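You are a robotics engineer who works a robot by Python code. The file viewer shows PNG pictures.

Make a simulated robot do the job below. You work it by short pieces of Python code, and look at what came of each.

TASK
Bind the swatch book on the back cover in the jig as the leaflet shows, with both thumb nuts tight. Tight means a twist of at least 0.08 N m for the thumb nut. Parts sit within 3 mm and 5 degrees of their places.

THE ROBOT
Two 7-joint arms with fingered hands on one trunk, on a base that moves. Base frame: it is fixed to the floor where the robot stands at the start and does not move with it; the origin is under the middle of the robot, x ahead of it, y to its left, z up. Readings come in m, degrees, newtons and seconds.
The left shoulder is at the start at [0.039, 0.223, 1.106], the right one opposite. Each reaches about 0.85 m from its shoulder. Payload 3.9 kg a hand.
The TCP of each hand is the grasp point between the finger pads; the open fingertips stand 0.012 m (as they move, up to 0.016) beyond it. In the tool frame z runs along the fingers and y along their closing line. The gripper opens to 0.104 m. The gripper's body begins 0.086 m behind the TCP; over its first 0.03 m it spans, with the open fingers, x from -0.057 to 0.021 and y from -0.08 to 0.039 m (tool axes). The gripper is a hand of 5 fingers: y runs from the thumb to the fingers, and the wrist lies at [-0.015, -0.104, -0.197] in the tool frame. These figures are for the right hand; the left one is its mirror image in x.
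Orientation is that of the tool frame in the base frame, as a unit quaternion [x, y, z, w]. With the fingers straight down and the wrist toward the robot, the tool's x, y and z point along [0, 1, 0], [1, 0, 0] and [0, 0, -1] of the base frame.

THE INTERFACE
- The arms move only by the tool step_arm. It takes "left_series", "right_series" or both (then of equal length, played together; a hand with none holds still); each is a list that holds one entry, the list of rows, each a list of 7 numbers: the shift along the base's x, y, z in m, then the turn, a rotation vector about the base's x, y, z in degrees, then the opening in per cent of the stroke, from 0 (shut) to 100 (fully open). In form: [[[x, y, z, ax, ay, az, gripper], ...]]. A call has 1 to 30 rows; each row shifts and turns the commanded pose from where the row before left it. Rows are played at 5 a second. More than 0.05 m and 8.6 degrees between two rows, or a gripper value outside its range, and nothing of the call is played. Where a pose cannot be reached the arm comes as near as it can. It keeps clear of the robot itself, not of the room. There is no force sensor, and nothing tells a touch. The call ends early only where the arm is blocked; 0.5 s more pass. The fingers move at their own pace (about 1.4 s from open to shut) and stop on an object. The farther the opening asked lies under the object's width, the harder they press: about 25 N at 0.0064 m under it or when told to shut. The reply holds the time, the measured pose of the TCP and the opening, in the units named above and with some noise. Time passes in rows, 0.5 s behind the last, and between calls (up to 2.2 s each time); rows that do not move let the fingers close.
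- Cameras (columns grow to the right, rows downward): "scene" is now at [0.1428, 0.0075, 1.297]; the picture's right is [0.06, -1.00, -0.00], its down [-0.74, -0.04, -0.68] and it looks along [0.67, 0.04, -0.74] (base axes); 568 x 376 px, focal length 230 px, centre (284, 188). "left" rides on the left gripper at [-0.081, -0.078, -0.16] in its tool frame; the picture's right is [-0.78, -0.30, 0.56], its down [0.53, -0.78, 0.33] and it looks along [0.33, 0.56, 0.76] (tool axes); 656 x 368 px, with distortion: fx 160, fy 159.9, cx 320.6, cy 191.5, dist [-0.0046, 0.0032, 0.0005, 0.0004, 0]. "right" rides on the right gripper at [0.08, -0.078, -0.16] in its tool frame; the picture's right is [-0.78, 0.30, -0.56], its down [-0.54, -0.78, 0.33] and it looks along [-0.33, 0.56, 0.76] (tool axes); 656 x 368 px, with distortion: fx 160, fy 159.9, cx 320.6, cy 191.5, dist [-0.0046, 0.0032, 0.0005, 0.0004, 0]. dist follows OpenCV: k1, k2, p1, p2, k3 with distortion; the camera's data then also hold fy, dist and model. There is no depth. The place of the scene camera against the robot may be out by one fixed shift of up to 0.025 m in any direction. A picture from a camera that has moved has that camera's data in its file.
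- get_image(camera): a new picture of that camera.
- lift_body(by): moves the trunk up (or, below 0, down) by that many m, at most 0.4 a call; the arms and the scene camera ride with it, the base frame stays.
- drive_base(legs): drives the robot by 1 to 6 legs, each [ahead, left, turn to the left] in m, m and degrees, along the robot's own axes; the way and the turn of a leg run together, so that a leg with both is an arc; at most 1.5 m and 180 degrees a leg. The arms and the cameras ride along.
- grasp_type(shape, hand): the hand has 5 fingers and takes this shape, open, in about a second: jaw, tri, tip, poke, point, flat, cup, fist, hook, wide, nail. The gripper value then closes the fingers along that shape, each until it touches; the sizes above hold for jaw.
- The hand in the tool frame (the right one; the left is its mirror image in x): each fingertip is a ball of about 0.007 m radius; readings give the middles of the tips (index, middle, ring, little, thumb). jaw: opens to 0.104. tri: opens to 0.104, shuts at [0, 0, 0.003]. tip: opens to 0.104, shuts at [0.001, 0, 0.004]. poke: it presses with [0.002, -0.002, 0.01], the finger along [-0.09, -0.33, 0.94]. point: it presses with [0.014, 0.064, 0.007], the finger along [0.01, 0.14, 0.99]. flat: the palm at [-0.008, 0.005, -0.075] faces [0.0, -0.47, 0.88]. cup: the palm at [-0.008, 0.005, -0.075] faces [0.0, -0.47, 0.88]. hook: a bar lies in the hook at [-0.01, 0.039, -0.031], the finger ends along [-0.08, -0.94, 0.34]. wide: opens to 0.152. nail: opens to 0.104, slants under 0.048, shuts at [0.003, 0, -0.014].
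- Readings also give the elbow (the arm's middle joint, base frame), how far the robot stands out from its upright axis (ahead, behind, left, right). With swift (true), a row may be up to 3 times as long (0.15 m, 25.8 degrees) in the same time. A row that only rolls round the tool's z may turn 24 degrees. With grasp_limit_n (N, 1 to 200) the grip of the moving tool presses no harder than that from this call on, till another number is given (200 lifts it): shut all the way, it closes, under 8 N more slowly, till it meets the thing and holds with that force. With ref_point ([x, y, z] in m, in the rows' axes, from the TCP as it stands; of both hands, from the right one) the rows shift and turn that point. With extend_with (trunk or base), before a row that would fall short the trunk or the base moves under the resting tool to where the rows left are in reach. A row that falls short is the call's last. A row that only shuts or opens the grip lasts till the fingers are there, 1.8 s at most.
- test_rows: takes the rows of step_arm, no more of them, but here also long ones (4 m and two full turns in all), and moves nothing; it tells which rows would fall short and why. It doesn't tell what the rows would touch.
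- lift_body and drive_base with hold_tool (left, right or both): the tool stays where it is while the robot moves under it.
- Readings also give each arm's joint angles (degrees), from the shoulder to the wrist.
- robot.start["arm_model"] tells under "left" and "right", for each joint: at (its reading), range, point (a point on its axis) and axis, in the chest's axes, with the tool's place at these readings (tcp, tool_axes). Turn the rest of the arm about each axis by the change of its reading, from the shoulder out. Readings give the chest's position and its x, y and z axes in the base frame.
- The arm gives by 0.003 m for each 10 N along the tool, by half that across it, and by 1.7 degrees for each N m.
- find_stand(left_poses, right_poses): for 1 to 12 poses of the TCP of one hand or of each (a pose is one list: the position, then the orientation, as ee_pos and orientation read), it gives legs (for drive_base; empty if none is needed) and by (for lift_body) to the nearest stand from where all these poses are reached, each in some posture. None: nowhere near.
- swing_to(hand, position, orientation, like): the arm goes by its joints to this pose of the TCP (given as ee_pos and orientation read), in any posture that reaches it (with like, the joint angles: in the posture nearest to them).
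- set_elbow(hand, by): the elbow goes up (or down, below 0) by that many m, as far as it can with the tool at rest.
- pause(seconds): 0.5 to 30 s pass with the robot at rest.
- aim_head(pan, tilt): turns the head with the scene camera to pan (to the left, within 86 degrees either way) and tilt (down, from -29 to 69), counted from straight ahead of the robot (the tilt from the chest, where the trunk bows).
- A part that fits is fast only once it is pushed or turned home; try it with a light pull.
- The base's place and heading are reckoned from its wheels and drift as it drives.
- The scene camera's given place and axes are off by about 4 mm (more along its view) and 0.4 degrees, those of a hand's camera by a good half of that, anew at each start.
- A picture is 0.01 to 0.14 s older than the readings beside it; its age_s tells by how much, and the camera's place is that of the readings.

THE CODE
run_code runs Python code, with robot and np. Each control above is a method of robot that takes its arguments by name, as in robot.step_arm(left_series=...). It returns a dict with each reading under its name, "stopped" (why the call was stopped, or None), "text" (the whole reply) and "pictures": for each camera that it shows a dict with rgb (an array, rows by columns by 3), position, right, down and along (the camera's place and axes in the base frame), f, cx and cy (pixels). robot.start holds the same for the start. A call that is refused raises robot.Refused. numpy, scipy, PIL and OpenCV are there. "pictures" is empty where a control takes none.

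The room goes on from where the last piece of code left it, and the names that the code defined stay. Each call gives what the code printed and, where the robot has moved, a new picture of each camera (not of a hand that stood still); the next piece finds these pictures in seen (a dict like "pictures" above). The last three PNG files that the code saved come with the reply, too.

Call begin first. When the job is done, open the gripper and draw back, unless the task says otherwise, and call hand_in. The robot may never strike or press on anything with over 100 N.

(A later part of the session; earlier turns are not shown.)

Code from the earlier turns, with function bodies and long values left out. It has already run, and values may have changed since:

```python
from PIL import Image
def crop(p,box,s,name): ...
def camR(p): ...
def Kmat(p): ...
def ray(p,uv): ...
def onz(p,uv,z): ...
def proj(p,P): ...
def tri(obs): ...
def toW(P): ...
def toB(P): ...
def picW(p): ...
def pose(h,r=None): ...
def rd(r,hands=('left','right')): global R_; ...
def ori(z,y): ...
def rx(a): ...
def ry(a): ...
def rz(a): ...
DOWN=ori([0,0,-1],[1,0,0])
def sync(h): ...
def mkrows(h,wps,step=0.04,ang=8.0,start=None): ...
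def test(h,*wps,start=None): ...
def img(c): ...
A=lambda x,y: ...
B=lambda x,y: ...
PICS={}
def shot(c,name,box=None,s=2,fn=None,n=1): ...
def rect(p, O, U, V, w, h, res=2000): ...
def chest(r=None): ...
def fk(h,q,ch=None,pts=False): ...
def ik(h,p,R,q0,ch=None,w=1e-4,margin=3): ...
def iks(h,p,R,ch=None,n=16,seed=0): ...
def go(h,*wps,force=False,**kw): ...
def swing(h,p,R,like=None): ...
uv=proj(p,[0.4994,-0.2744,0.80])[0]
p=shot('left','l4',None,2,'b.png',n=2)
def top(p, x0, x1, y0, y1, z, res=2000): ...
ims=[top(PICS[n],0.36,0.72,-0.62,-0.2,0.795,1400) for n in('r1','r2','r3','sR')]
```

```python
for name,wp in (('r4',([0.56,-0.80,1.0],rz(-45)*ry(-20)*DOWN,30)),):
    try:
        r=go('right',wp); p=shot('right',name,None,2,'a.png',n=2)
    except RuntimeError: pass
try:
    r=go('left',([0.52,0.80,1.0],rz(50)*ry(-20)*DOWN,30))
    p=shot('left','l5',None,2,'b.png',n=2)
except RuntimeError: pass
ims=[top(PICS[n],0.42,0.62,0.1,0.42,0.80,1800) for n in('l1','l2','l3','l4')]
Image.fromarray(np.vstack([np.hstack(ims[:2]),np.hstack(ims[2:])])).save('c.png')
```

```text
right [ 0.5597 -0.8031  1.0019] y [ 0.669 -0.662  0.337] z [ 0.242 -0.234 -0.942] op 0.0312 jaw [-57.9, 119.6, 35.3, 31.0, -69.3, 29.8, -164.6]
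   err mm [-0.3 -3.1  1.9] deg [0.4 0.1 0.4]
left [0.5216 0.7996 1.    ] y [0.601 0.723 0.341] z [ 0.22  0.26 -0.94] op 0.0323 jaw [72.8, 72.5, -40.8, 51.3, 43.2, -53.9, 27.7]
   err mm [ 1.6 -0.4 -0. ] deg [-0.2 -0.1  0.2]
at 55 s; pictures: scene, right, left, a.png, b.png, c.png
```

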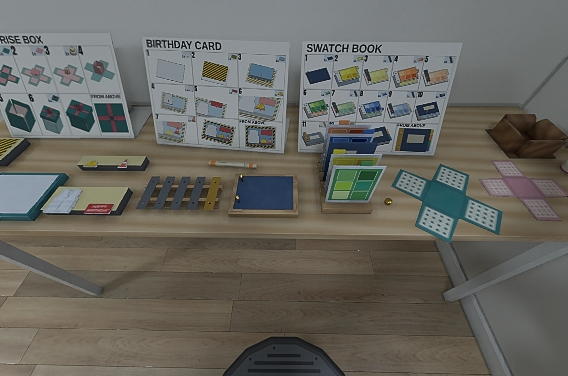

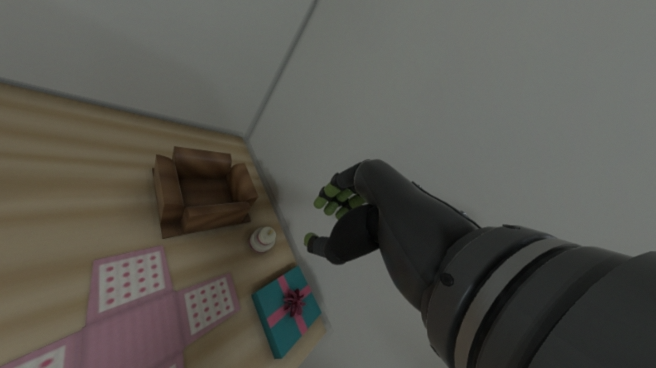

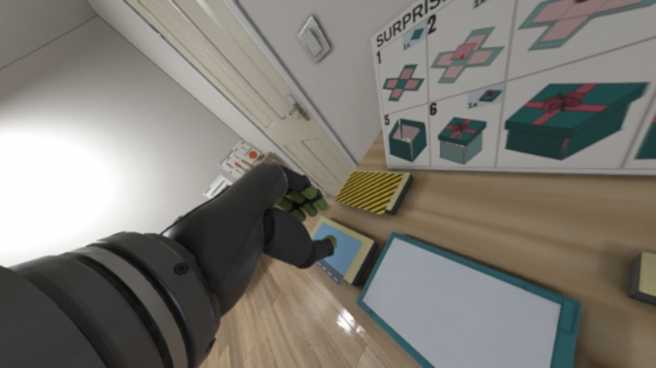

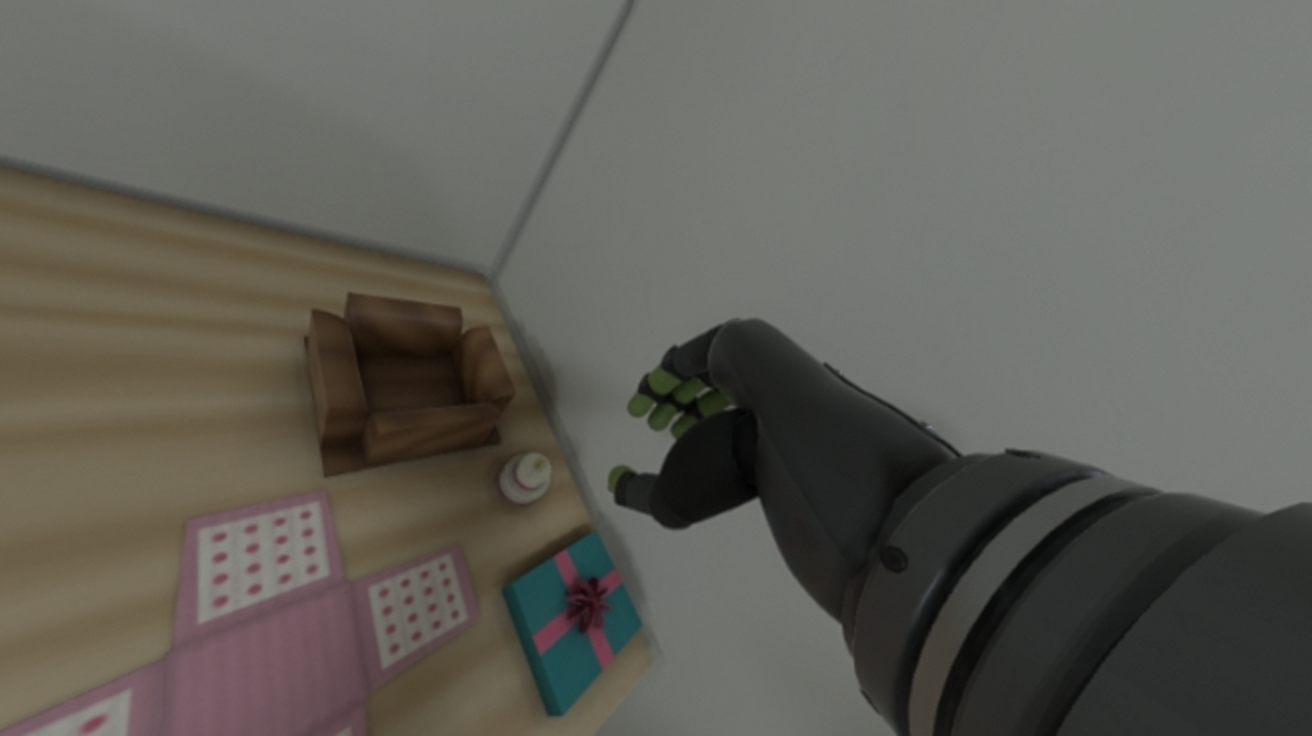

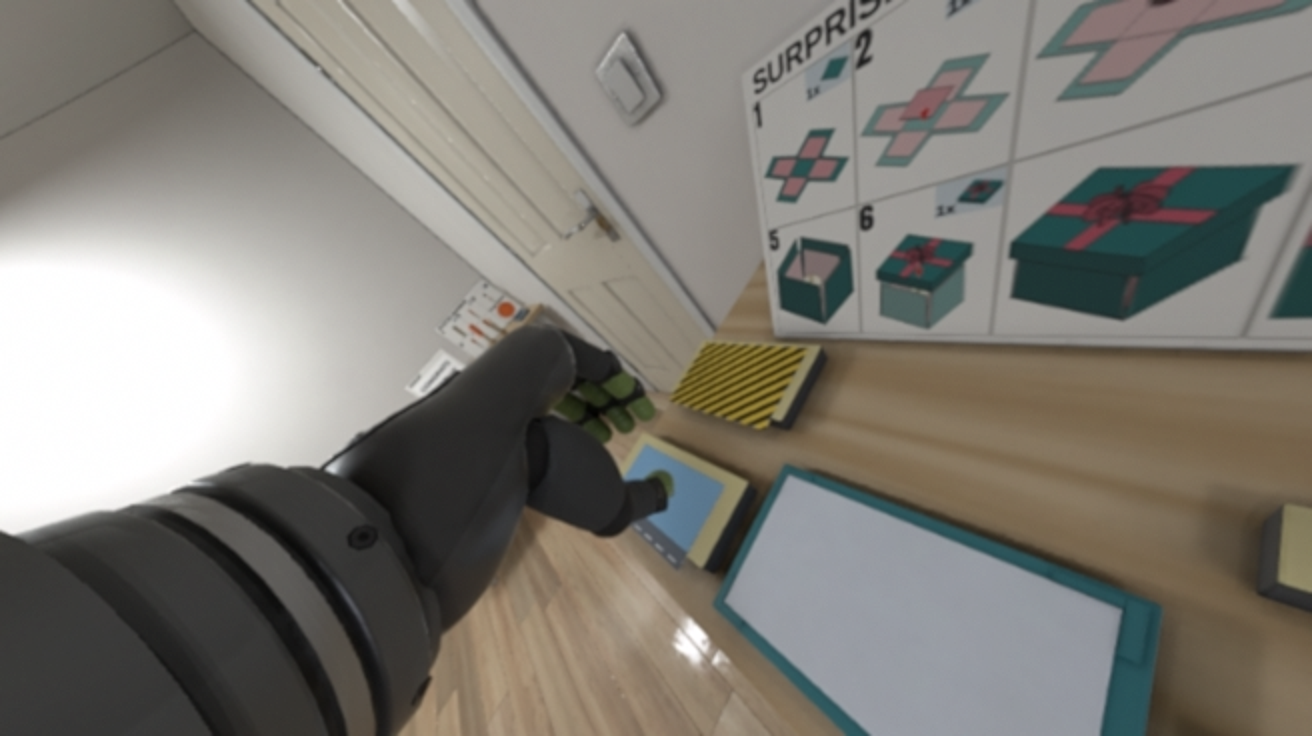

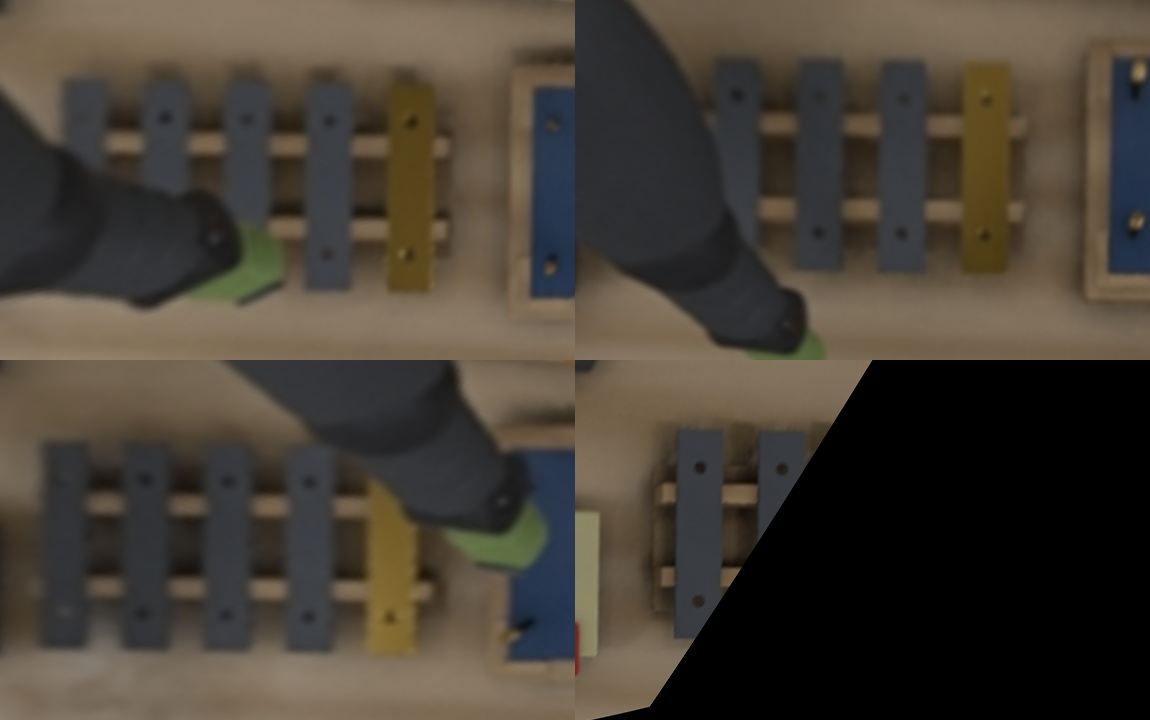

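```python
r=go('right',([0.50,-0.50,1.0],ry(-30)*DOWN,30),([0.34,-0.36,0.95],ry(-45)*DOWN,30))
r=go('left',([0.50,0.5,1.0],ry(-30)*DOWN,30),([0.34,0.36,0.95],ry(-45)*DOWN,30))
r=robot.aim_head(pan=85,tilt=25); R_=r; shot('scene','sL2',None,2.2,'a.png',n=3)
r=robot.aim_head(pan=-85,tilt=35); R_=r; shot('scene','sR2',None,2.2,'b.png',n=2)
r=robot.aim_head(pan=0,tilt=65); R_=r; shot('scene','sD',None,2.2,'c.png',n=2)
```

```text
NOT MOVED: right hand would fall short: row 13, 14 (row 13: joint 4 at its end (1 is at the shoulder); short by 0.01 m and 1.0 degrees; the last pose is in reach with the trunk moved by 0.05 m; with extend_with the robot looks for a place from which the rows are in reach)
Traceback (most recent call last):
  File "code22", line 2, in <module>
    r=go('right',([0.50,-0.50,1.0],ry(-30)*DOWN,30),([0.34,-0.36,0.95],ry(-45)*DOWN,30))
  File "code12", line 9, in go
    print('NOT MOVED:',t['text'].split('\n')[0]); raise RuntimeError('reach')
                                                  ^^^^^^^^^^^^^^^^^^^^^^^^^^^
RuntimeError: reach
at 55 s; pictures: scene
```

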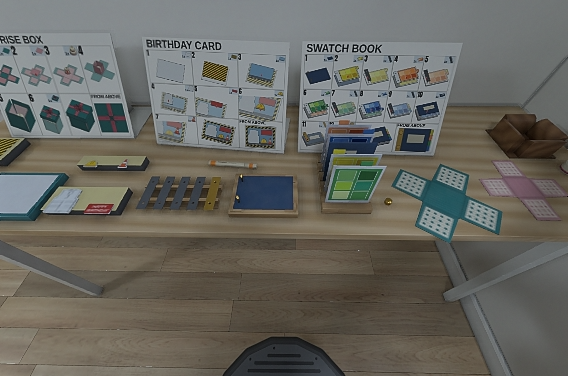

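```python
r=go('right',([0.50,-0.50,1.0],ry(-30)*DOWN,30),([0.47,-0.42,0.92],ry(-45)*DOWN,30))
r=go('left',([0.50,0.5,1.0],ry(-30)*DOWN,30),([0.47,0.36,0.92],ry(-45)*DOWN,30))
r=robot.aim_head(pan=85,tilt=25); R_=r; shot('scene','sL2',None,2.2,'a.png',n=3)
r=robot.aim_head(pan=-85,tilt=35); R_=r; shot('scene','sR2',None,2.2,'b.png',n=2)
r=robot.aim_head(pan=0,tilt=65); R_=r; shot('scene','sD',None,2.2,'c.png',n=2)
```

```text
right [ 0.4693 -0.4236  0.9207] y [ 0.706 -0.003  0.709] z [ 0.709  0.    -0.706] op 0.0312 jaw [-19.7, 49.6, 27.4, 124.2, -147.2, 26.1, -156.2]
   err mm [-0.7 -3.6  0.7] deg [ 0.1 -0.1 -0.1]
left [0.4689 0.3602 0.9224] y [0.708 0.001 0.706] z [ 0.706  0.005 -0.708] op 0.0323 jaw [75.3, 93.3, -98.0, 133.0, -29.9, -44.1, 112.1]
   err mm [-1.1  0.2  2.4] deg [0.1 0.1 0.2]
at 69 s; pictures: scene, right, left, a.png, b.png, c.png
```

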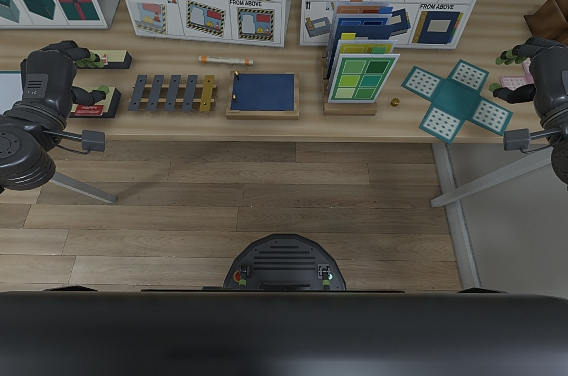

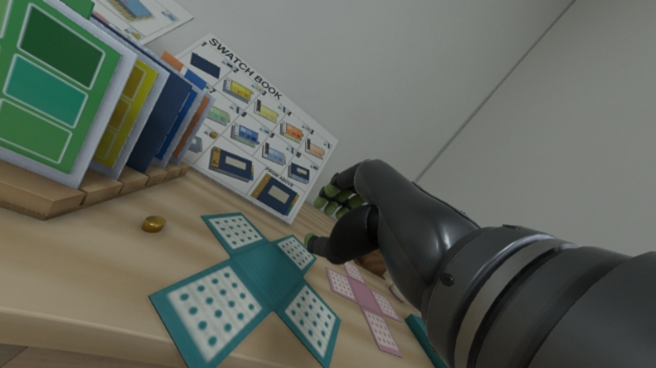

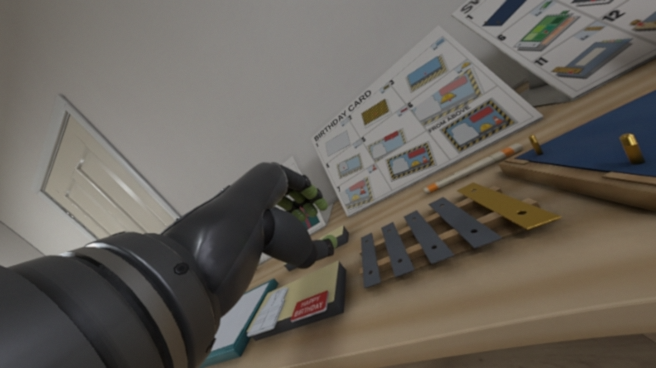

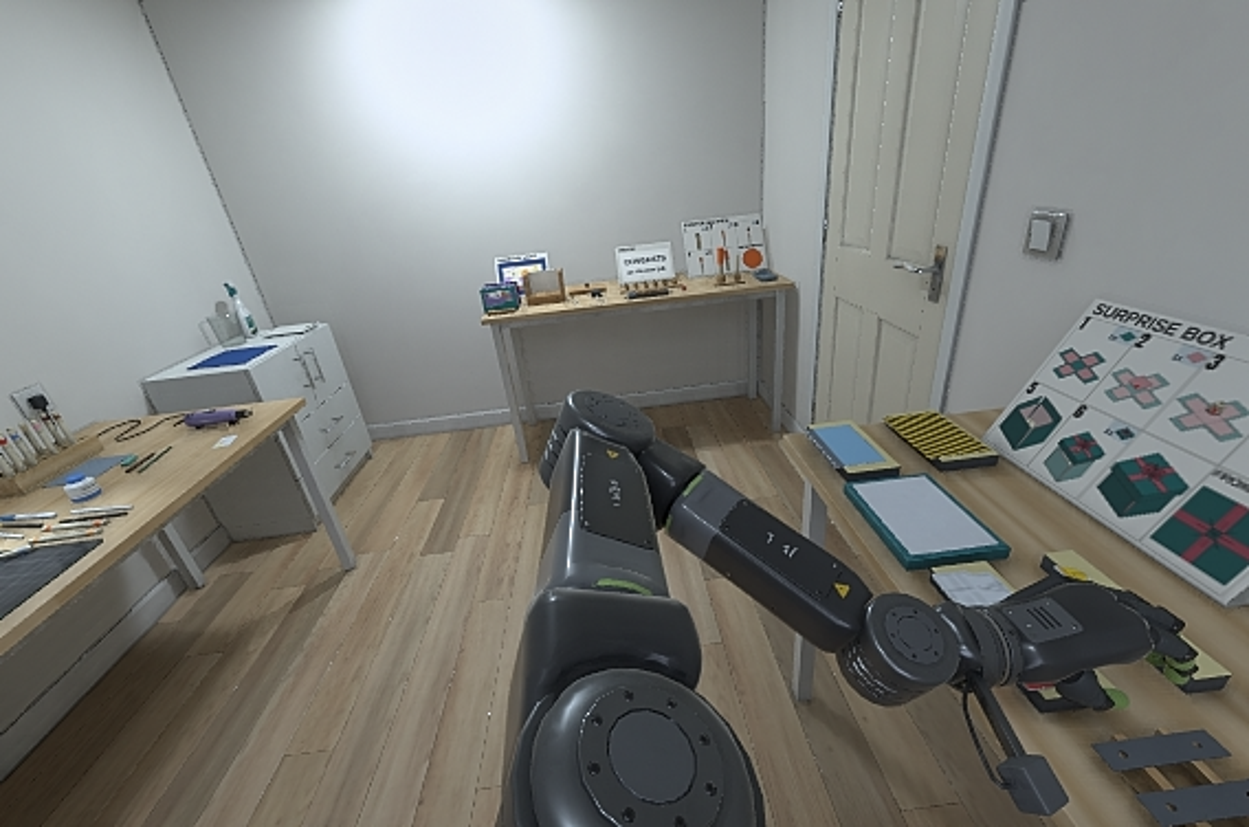

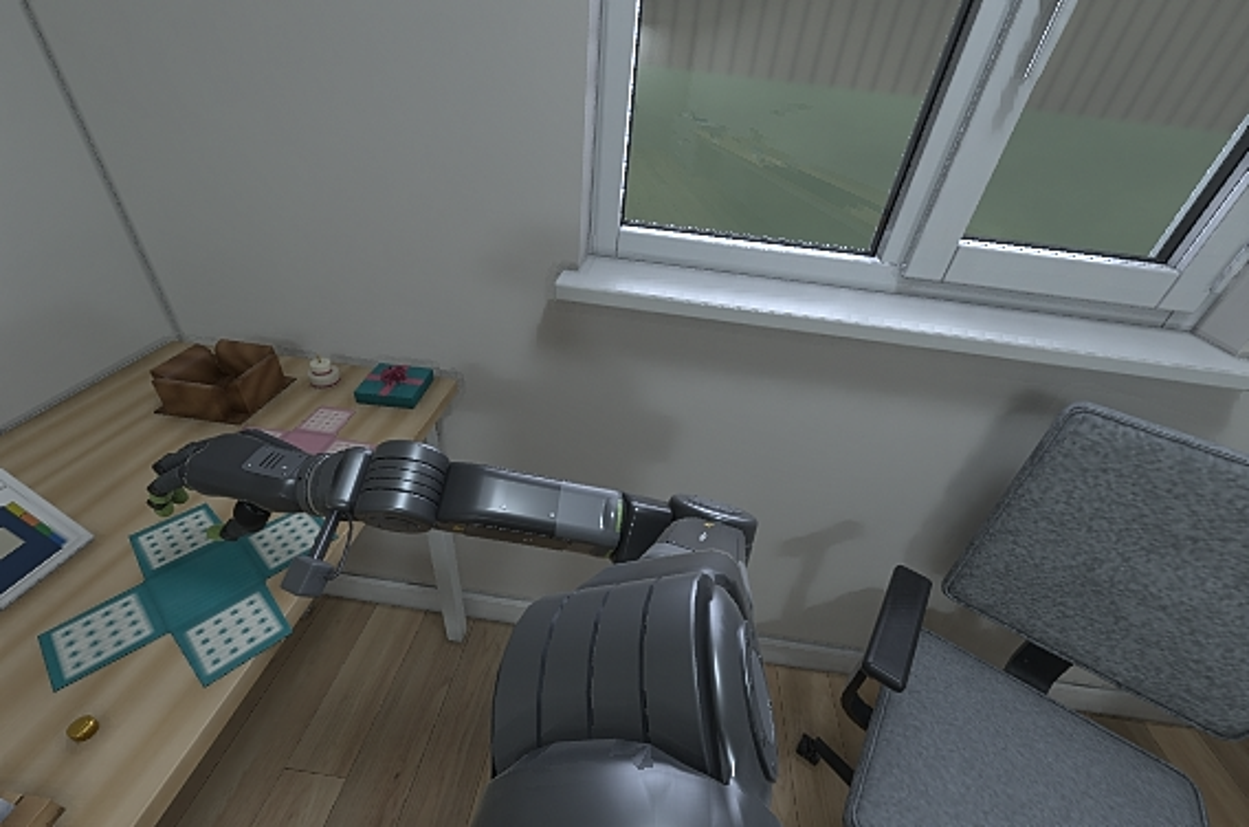

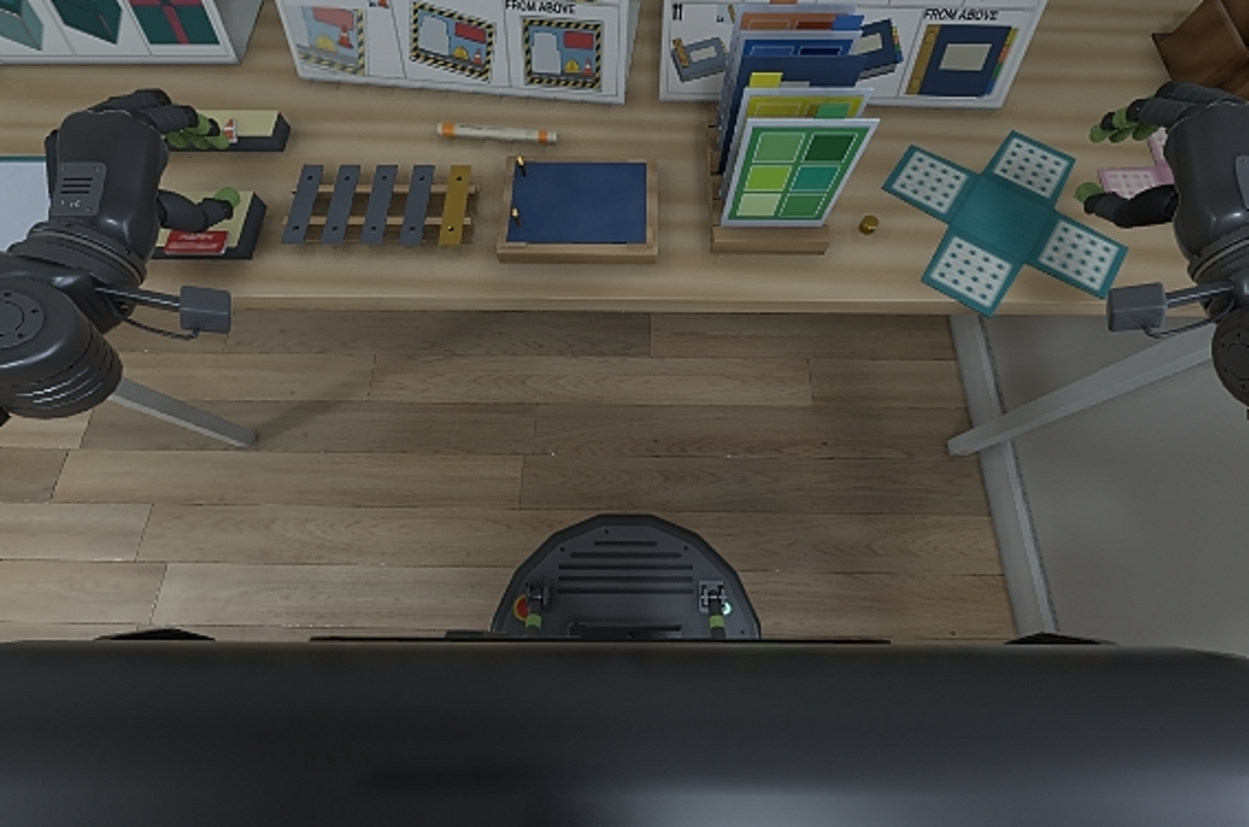

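```python
r=robot.aim_head(pan=0,tilt=48); R_=r
p=shot('left','l6',(330,90,656,310),4,'a.png',n=4)
p=shot('right','r5',(0,60,330,300),4,'b.png',n=4)
crop(PICS['sL2'],(205,85,375,155),8,'c.png')
```

```text
at 70 s; pictures: scene, a.png, b.png, c.png
```

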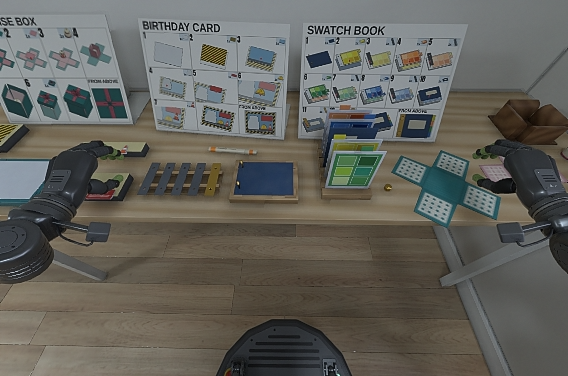

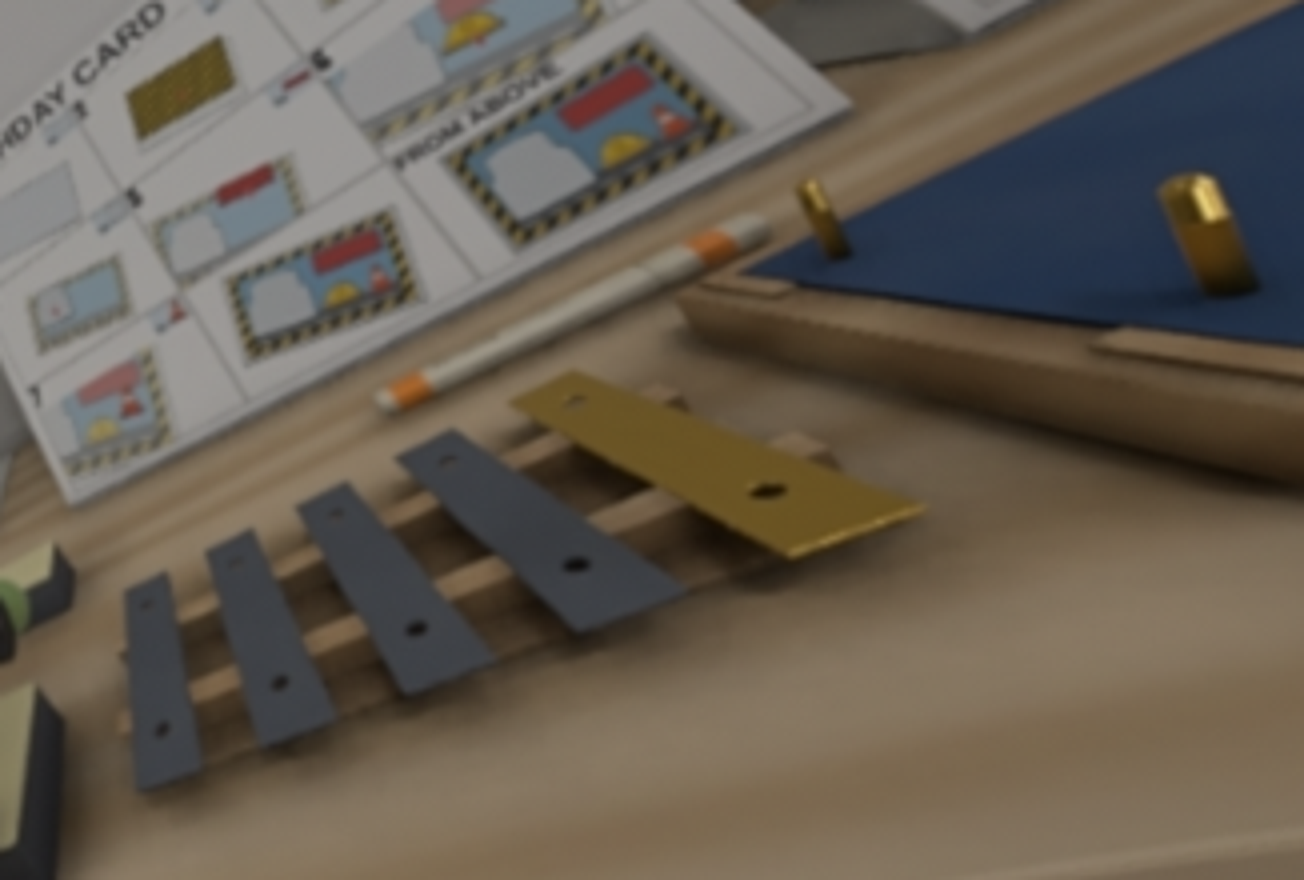

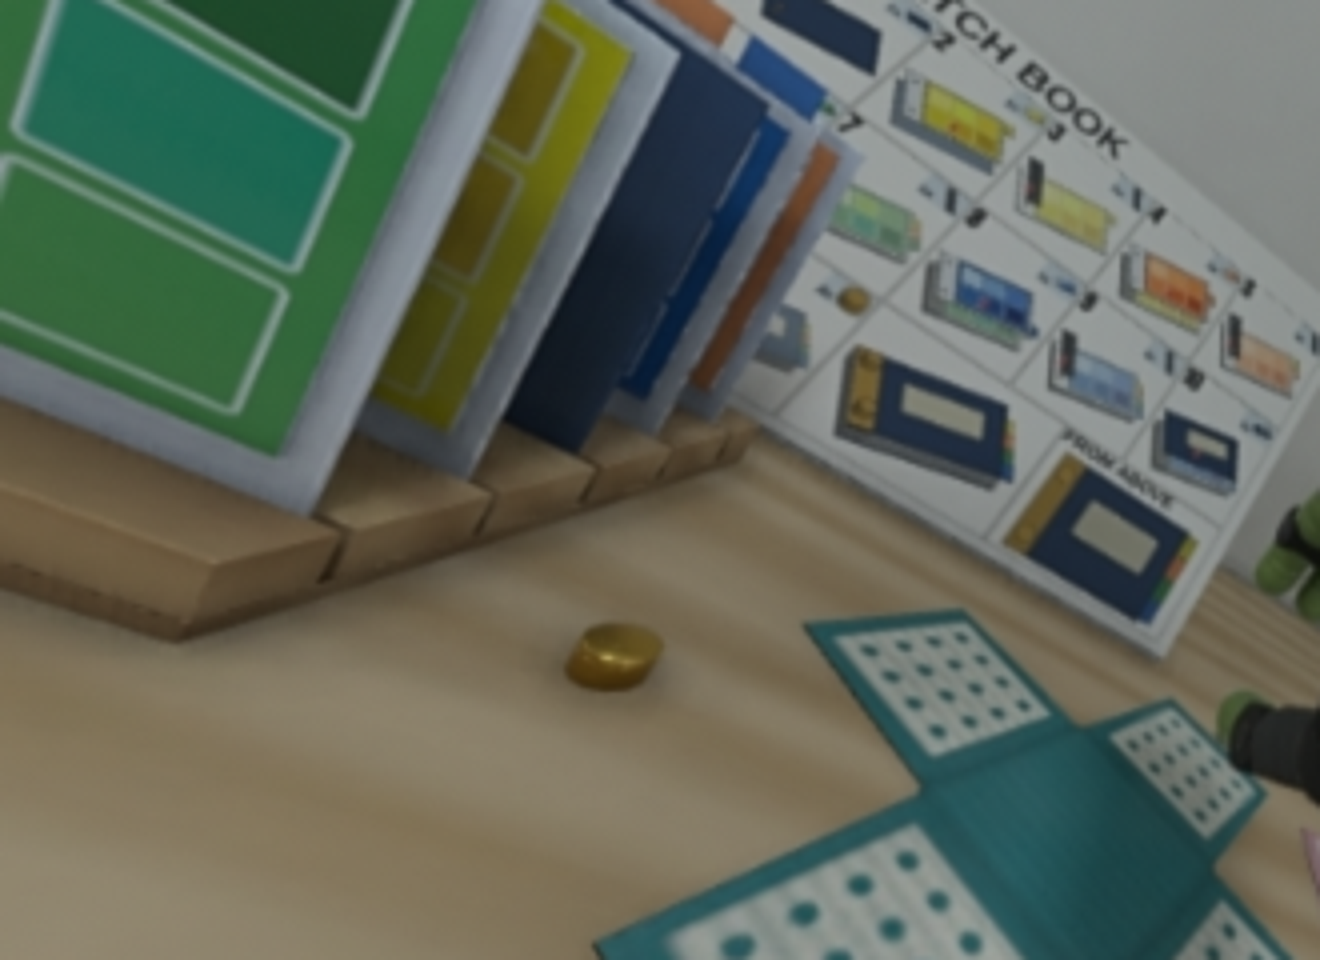

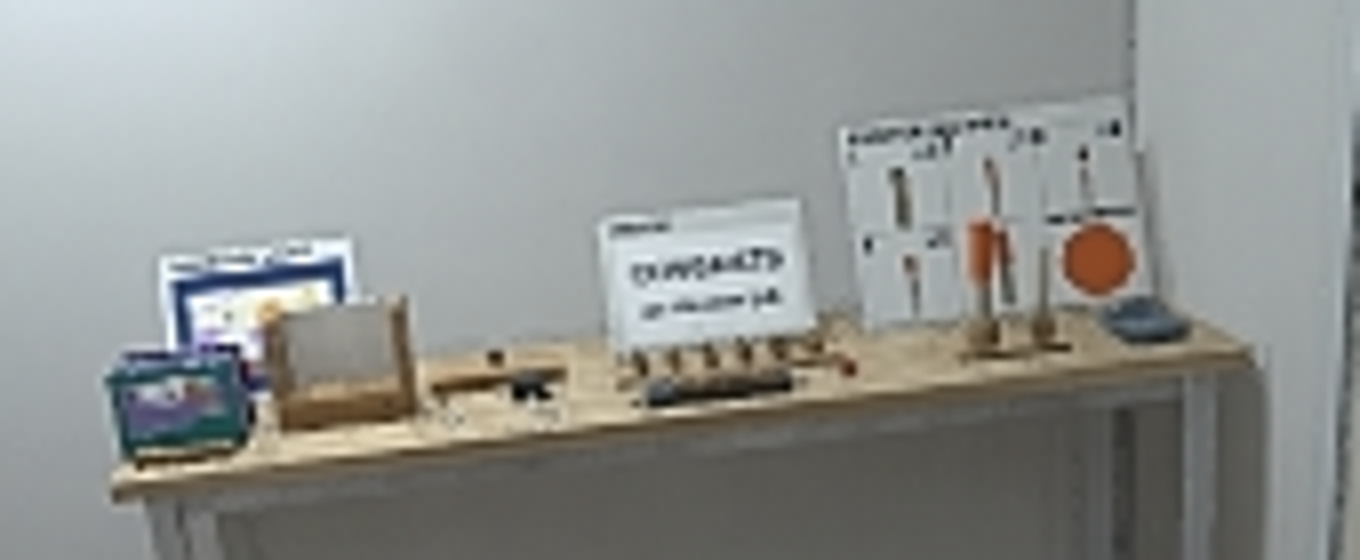

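```python
p=PICS['sL2']
for n,uv in dict(backleg=(348,568),backleg2=(197,586),sideLegL=(523,461),sideLegR=(777,433),wallL=(372,437),cab=(335,497),myleg=(803,698),wallback=(0,790)).items():
    print(n,onz(p,np.array(uv)/2.2,0))
for n,uv in dict(backcorner=(305,400),backedge=(0,625),side1=(482,320),side2=(795,283)).items():
    print(n,onz(p,np.array(uv)/2.2,0.8))
p=PICS['sR2']
for n,uv in dict(wheel=(806,750),leg=(455,640),wall=(800,668)).items(): print(n,onz(p,np.array(uv)/2.2,0))
print('armrest',onz(p,np.array((890,690))/2.2,0.68),onz(p,np.array((850,820))/2.2,0.48))
crop(PICS['sL2'],(0,120,170,300),6,'a.png')
print(R_['stands out'])
```

```text
backleg [-1.0644  1.8149  0.    ]
backleg2 [-1.6768  1.8333  0.    ]
sideLegL [-0.4135  2.5071  0.    ]
sideLegR [0.9548 2.4474 0.    ]
wallL [-1.4126  3.0651  0.    ]
cab [-1.3589  2.3919  0.    ]
myleg [0.4892 0.9926 0.    ]
wallback [-1.7039  1.0793  0.    ]
backcorner [-0.8644  1.6426  0.8   ]
backedge [-0.9249  0.7785  0.8   ]
side1 [-0.4428  2.4186  0.8   ]
side2 [0.9992 2.4052 0.8   ]
wheel [-0.4769 -0.6787  0.    ]
leg [ 0.4355 -0.8327  0.    ]
wall [-0.5037 -0.884   0.    ]
armrest [-0.3347 -0.4705  0.68  ] [-0.3305 -0.3885  0.48  ]
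[0.503, 0.406, 0.619, 0.553]
at 70 s; pictures: a.png
```

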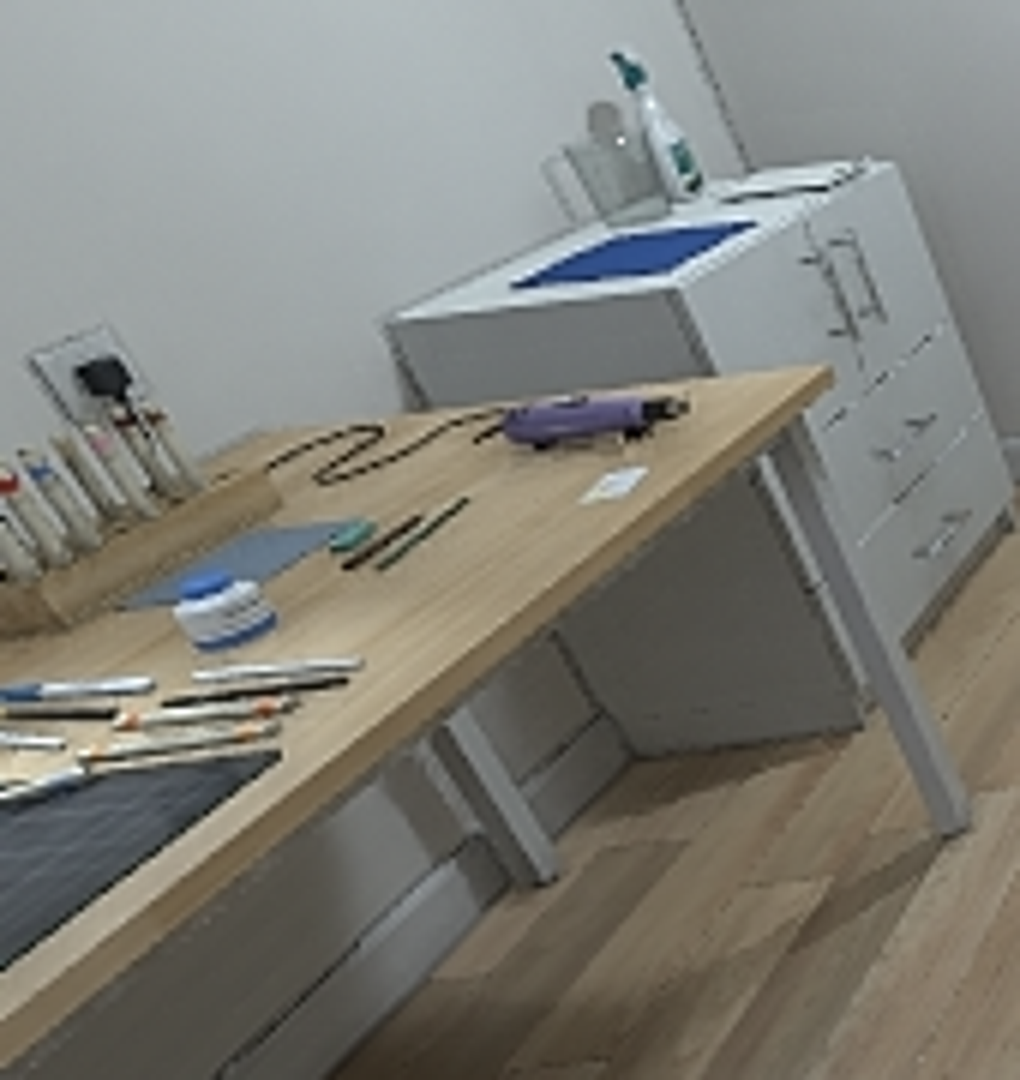

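```python
r=robot.lift_body(by=0.12); rd(r)
r=robot.drive_base(legs=[[-0.2,0.12,0],[-0.05,0.5,0],[0,0,90]]); rd(r); print(r['robot x, y, heading'],r['stands out'])
r=robot.aim_head(pan=85,tilt=38); R_=r; shot('scene','b1',None,2.2,'a.png',n=3)
r=robot.aim_head(pan=45,tilt=35); R_=r; shot('scene','b2',None,2.2,'b.png',n=3)
r=robot.aim_head(pan=-85,tilt=45); R_=r; shot('scene','b3',None,2.2,'c.png',n=3)
```

```text
left [0.4706 0.3606 1.0396] y [0.705 0.002 0.709] z [ 0.709  0.003 -0.705] op 0.0323 jaw [52.2, 88.7, -78.4, 128.1, -28.0, -43.2, 111.1]
right [ 0.4663 -0.4243  1.0394] y [ 0.708 -0.001  0.707] z [ 0.707  0.005 -0.708] op 0.0312 jaw [-20.0, 53.9, 20.8, 120.0, -153.4, 24.7, -148.4]
left [-0.6003  1.0908  1.0411] y [-0.001  0.705  0.709] z [-0.001  0.709 -0.705] op 0.0323 jaw [52.2, 88.8, -78.4, 128.1, -28.0, -43.2, 111.1]
right [0.1855 1.085  1.0406] y [0.003 0.708 0.706] z [ 0.     0.706 -0.708] op 0.0312 jaw [-19.9, 53.9, 20.8, 120.1, -153.4, 24.8, -148.4]
[-0.3603, 0.3337, 113.1] [0.502, 0.34, 0.617, 0.566]
at 86 s; pictures: scene, right, left, a.png, b.png, c.png
```

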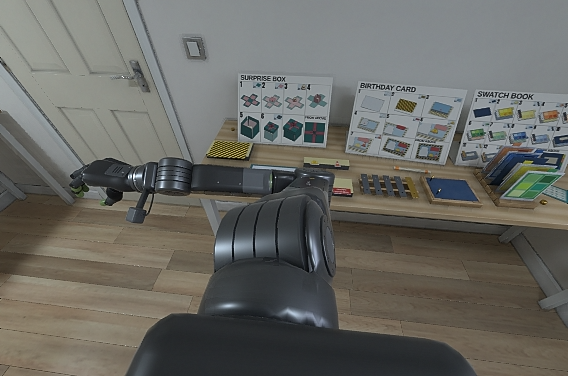

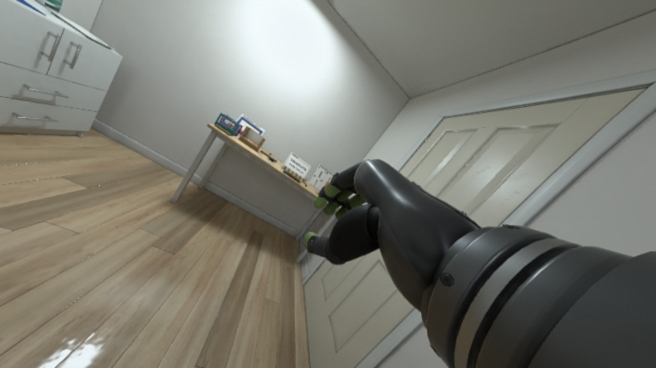

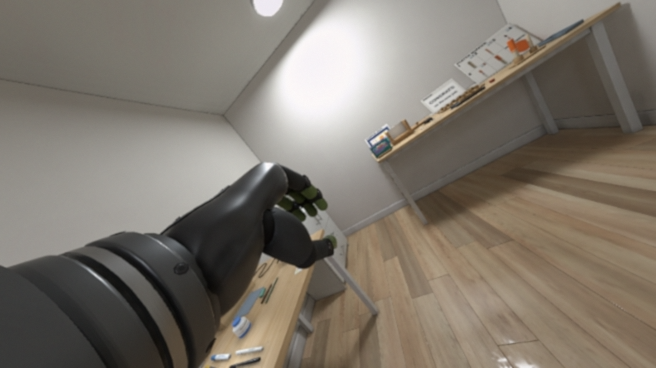

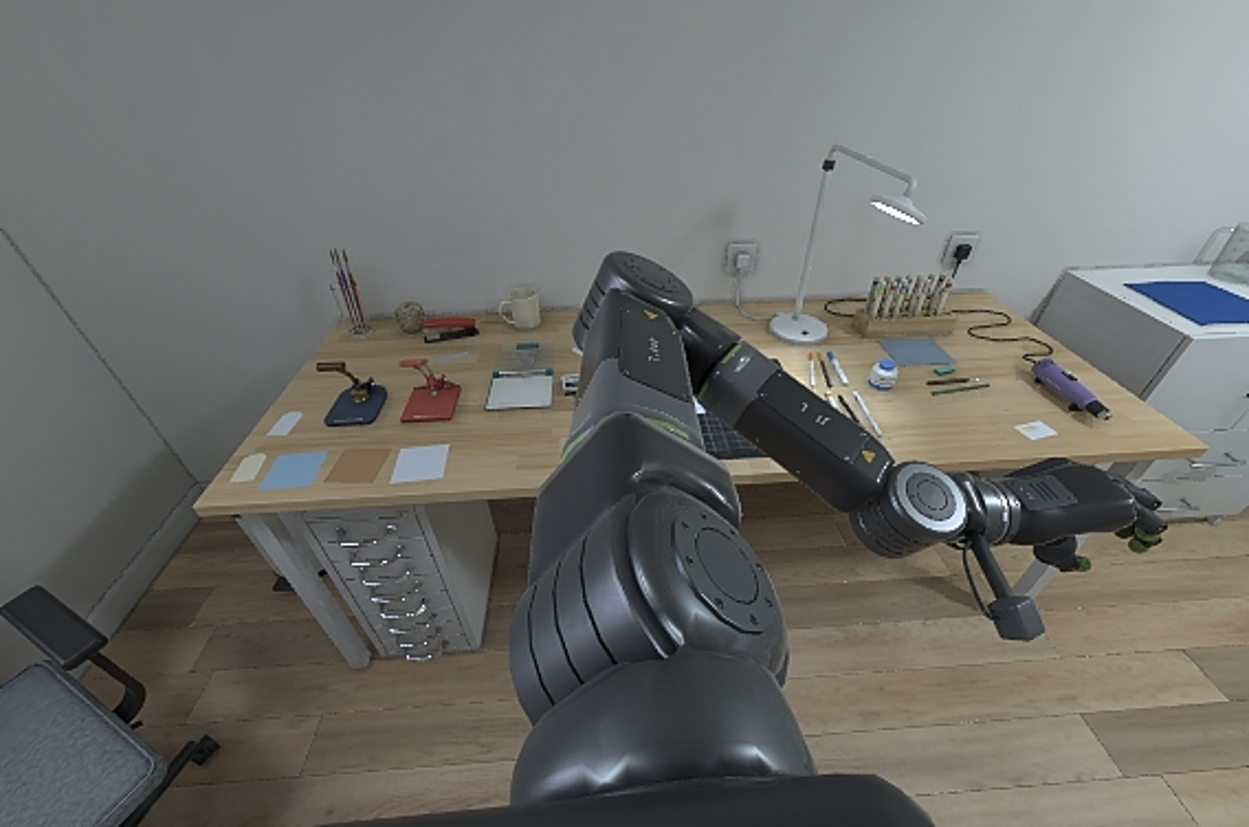

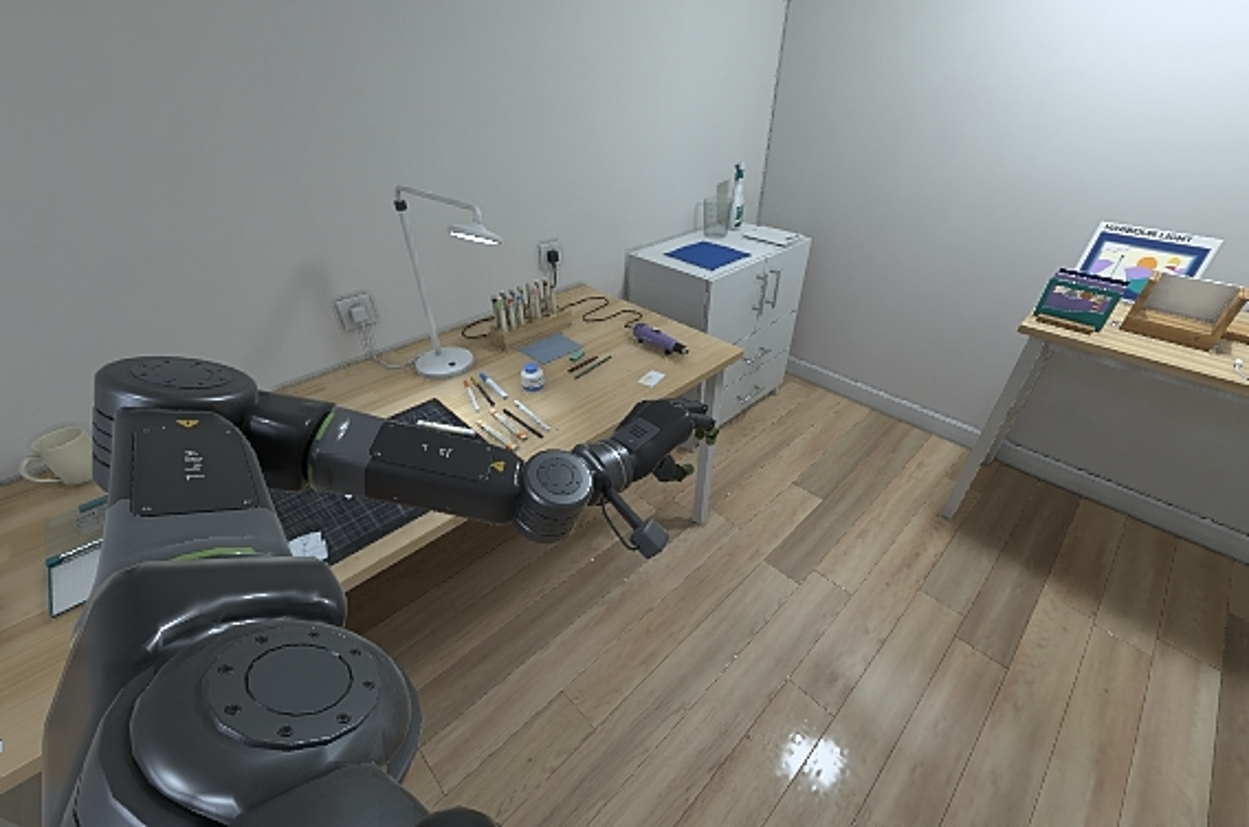

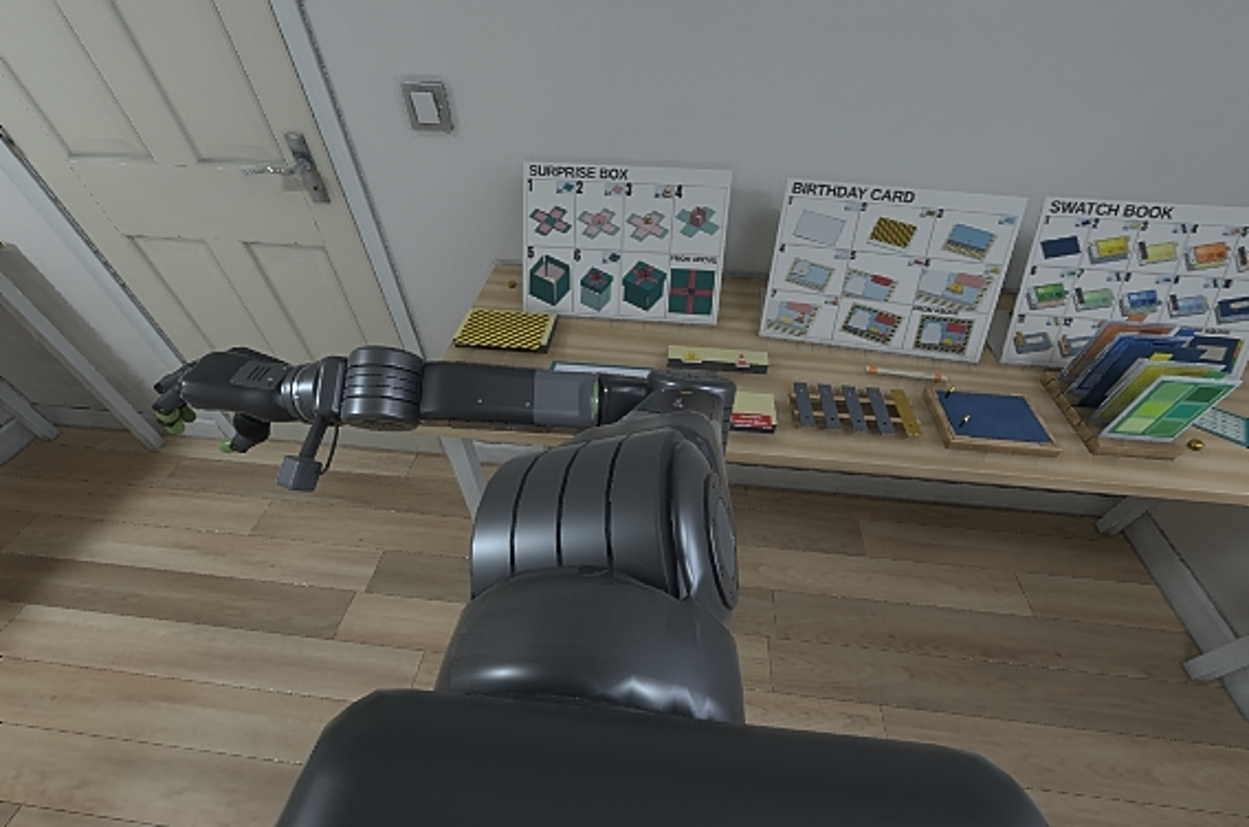

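```python
p=PICS['b3']; crop(p,(195,65,345,175),8,'a.png')
for n,uv in dict(nut2=(512,285),corner=(495,263),leafBL=(523,312),leafBR=(718,324),hazFL=(455,345),hazBL=(470,309),edgeL=(443,352),nut1=(1195,444)).items():
    print(n,onz(p,np.array(uv)/2.2-0.5,0.803))
```

```text
nut2 [0.8768 0.9612 0.803 ]
corner [0.974  1.0272 0.803 ]
leafBL [0.7697 0.9112 0.803 ]
leafBR [0.7633 0.4908 0.803 ]
hazFL [0.642  1.0204 0.803 ]
hazBL [0.7705 1.0286 0.803 ]
edgeL [0.6179 1.0368 0.803 ]
nut1 [ 0.4898 -0.2843  0.803 ]
at 86 s; pictures: a.png
```

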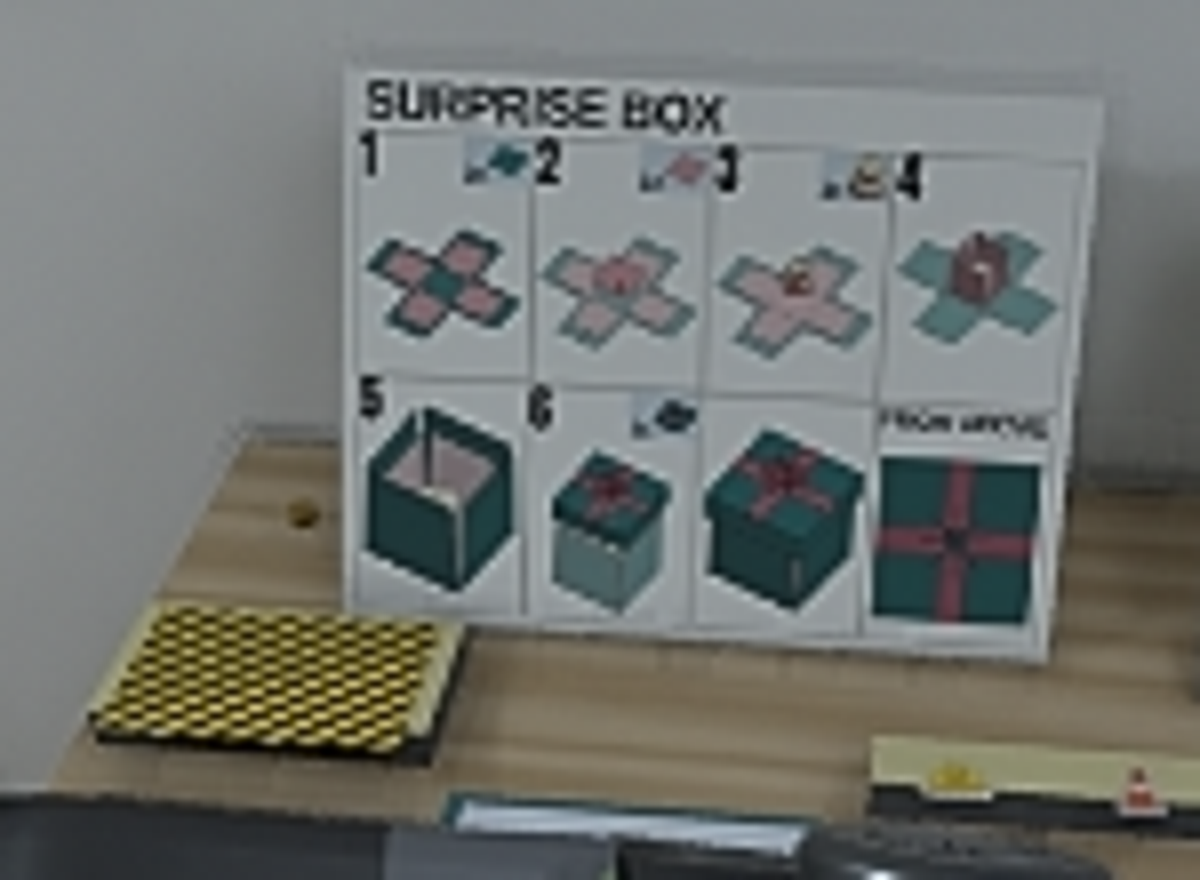

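```python
p=PICS['sD']
for z in(0.15,0.25,0.35): print(z,onz(p,np.array((625,515))/2.2,z),onz(p,np.array((492,625))/2.2,z),onz(p,np.array((530,545))/2.2,z))
print('leg',onz(p,np.array((255,445))/2.2,0), onz(PICS['b3'],np.array((1222,675))/2.2,0))
for z in(1.1,1.15,1.2): print('chest',onz(p,np.array((625,640))/2.2,z))
crop(PICS['l3'],(380,270,620,368),5,'a.png')
crop(robot.start['pictures']['right'],(0,250,260,368),5,'b.png')
```

```text
0.15 [ 0.2617 -0.0002  0.15  ] [0.0411 0.2713 0.15  ] [0.199  0.2032 0.15  ]
0.25 [ 0.2477 -0.0001  0.25  ] [0.0468 0.2471 0.25  ] [0.1906 0.185  0.25  ]
0.35 [ 0.2337 -0.      0.35  ] [0.0526 0.2228 0.35  ] [0.1822 0.1669 0.35  ]
leg [0.4659 0.9575 0.    ] [ 0.4382 -0.9332  0.    ]
chest [0.0916 0.0009 1.1   ]
chest [0.0958 0.0009 1.15  ]
chest [0.1    0.0009 1.2   ]
at 86 s; pictures: a.png, b.png
```

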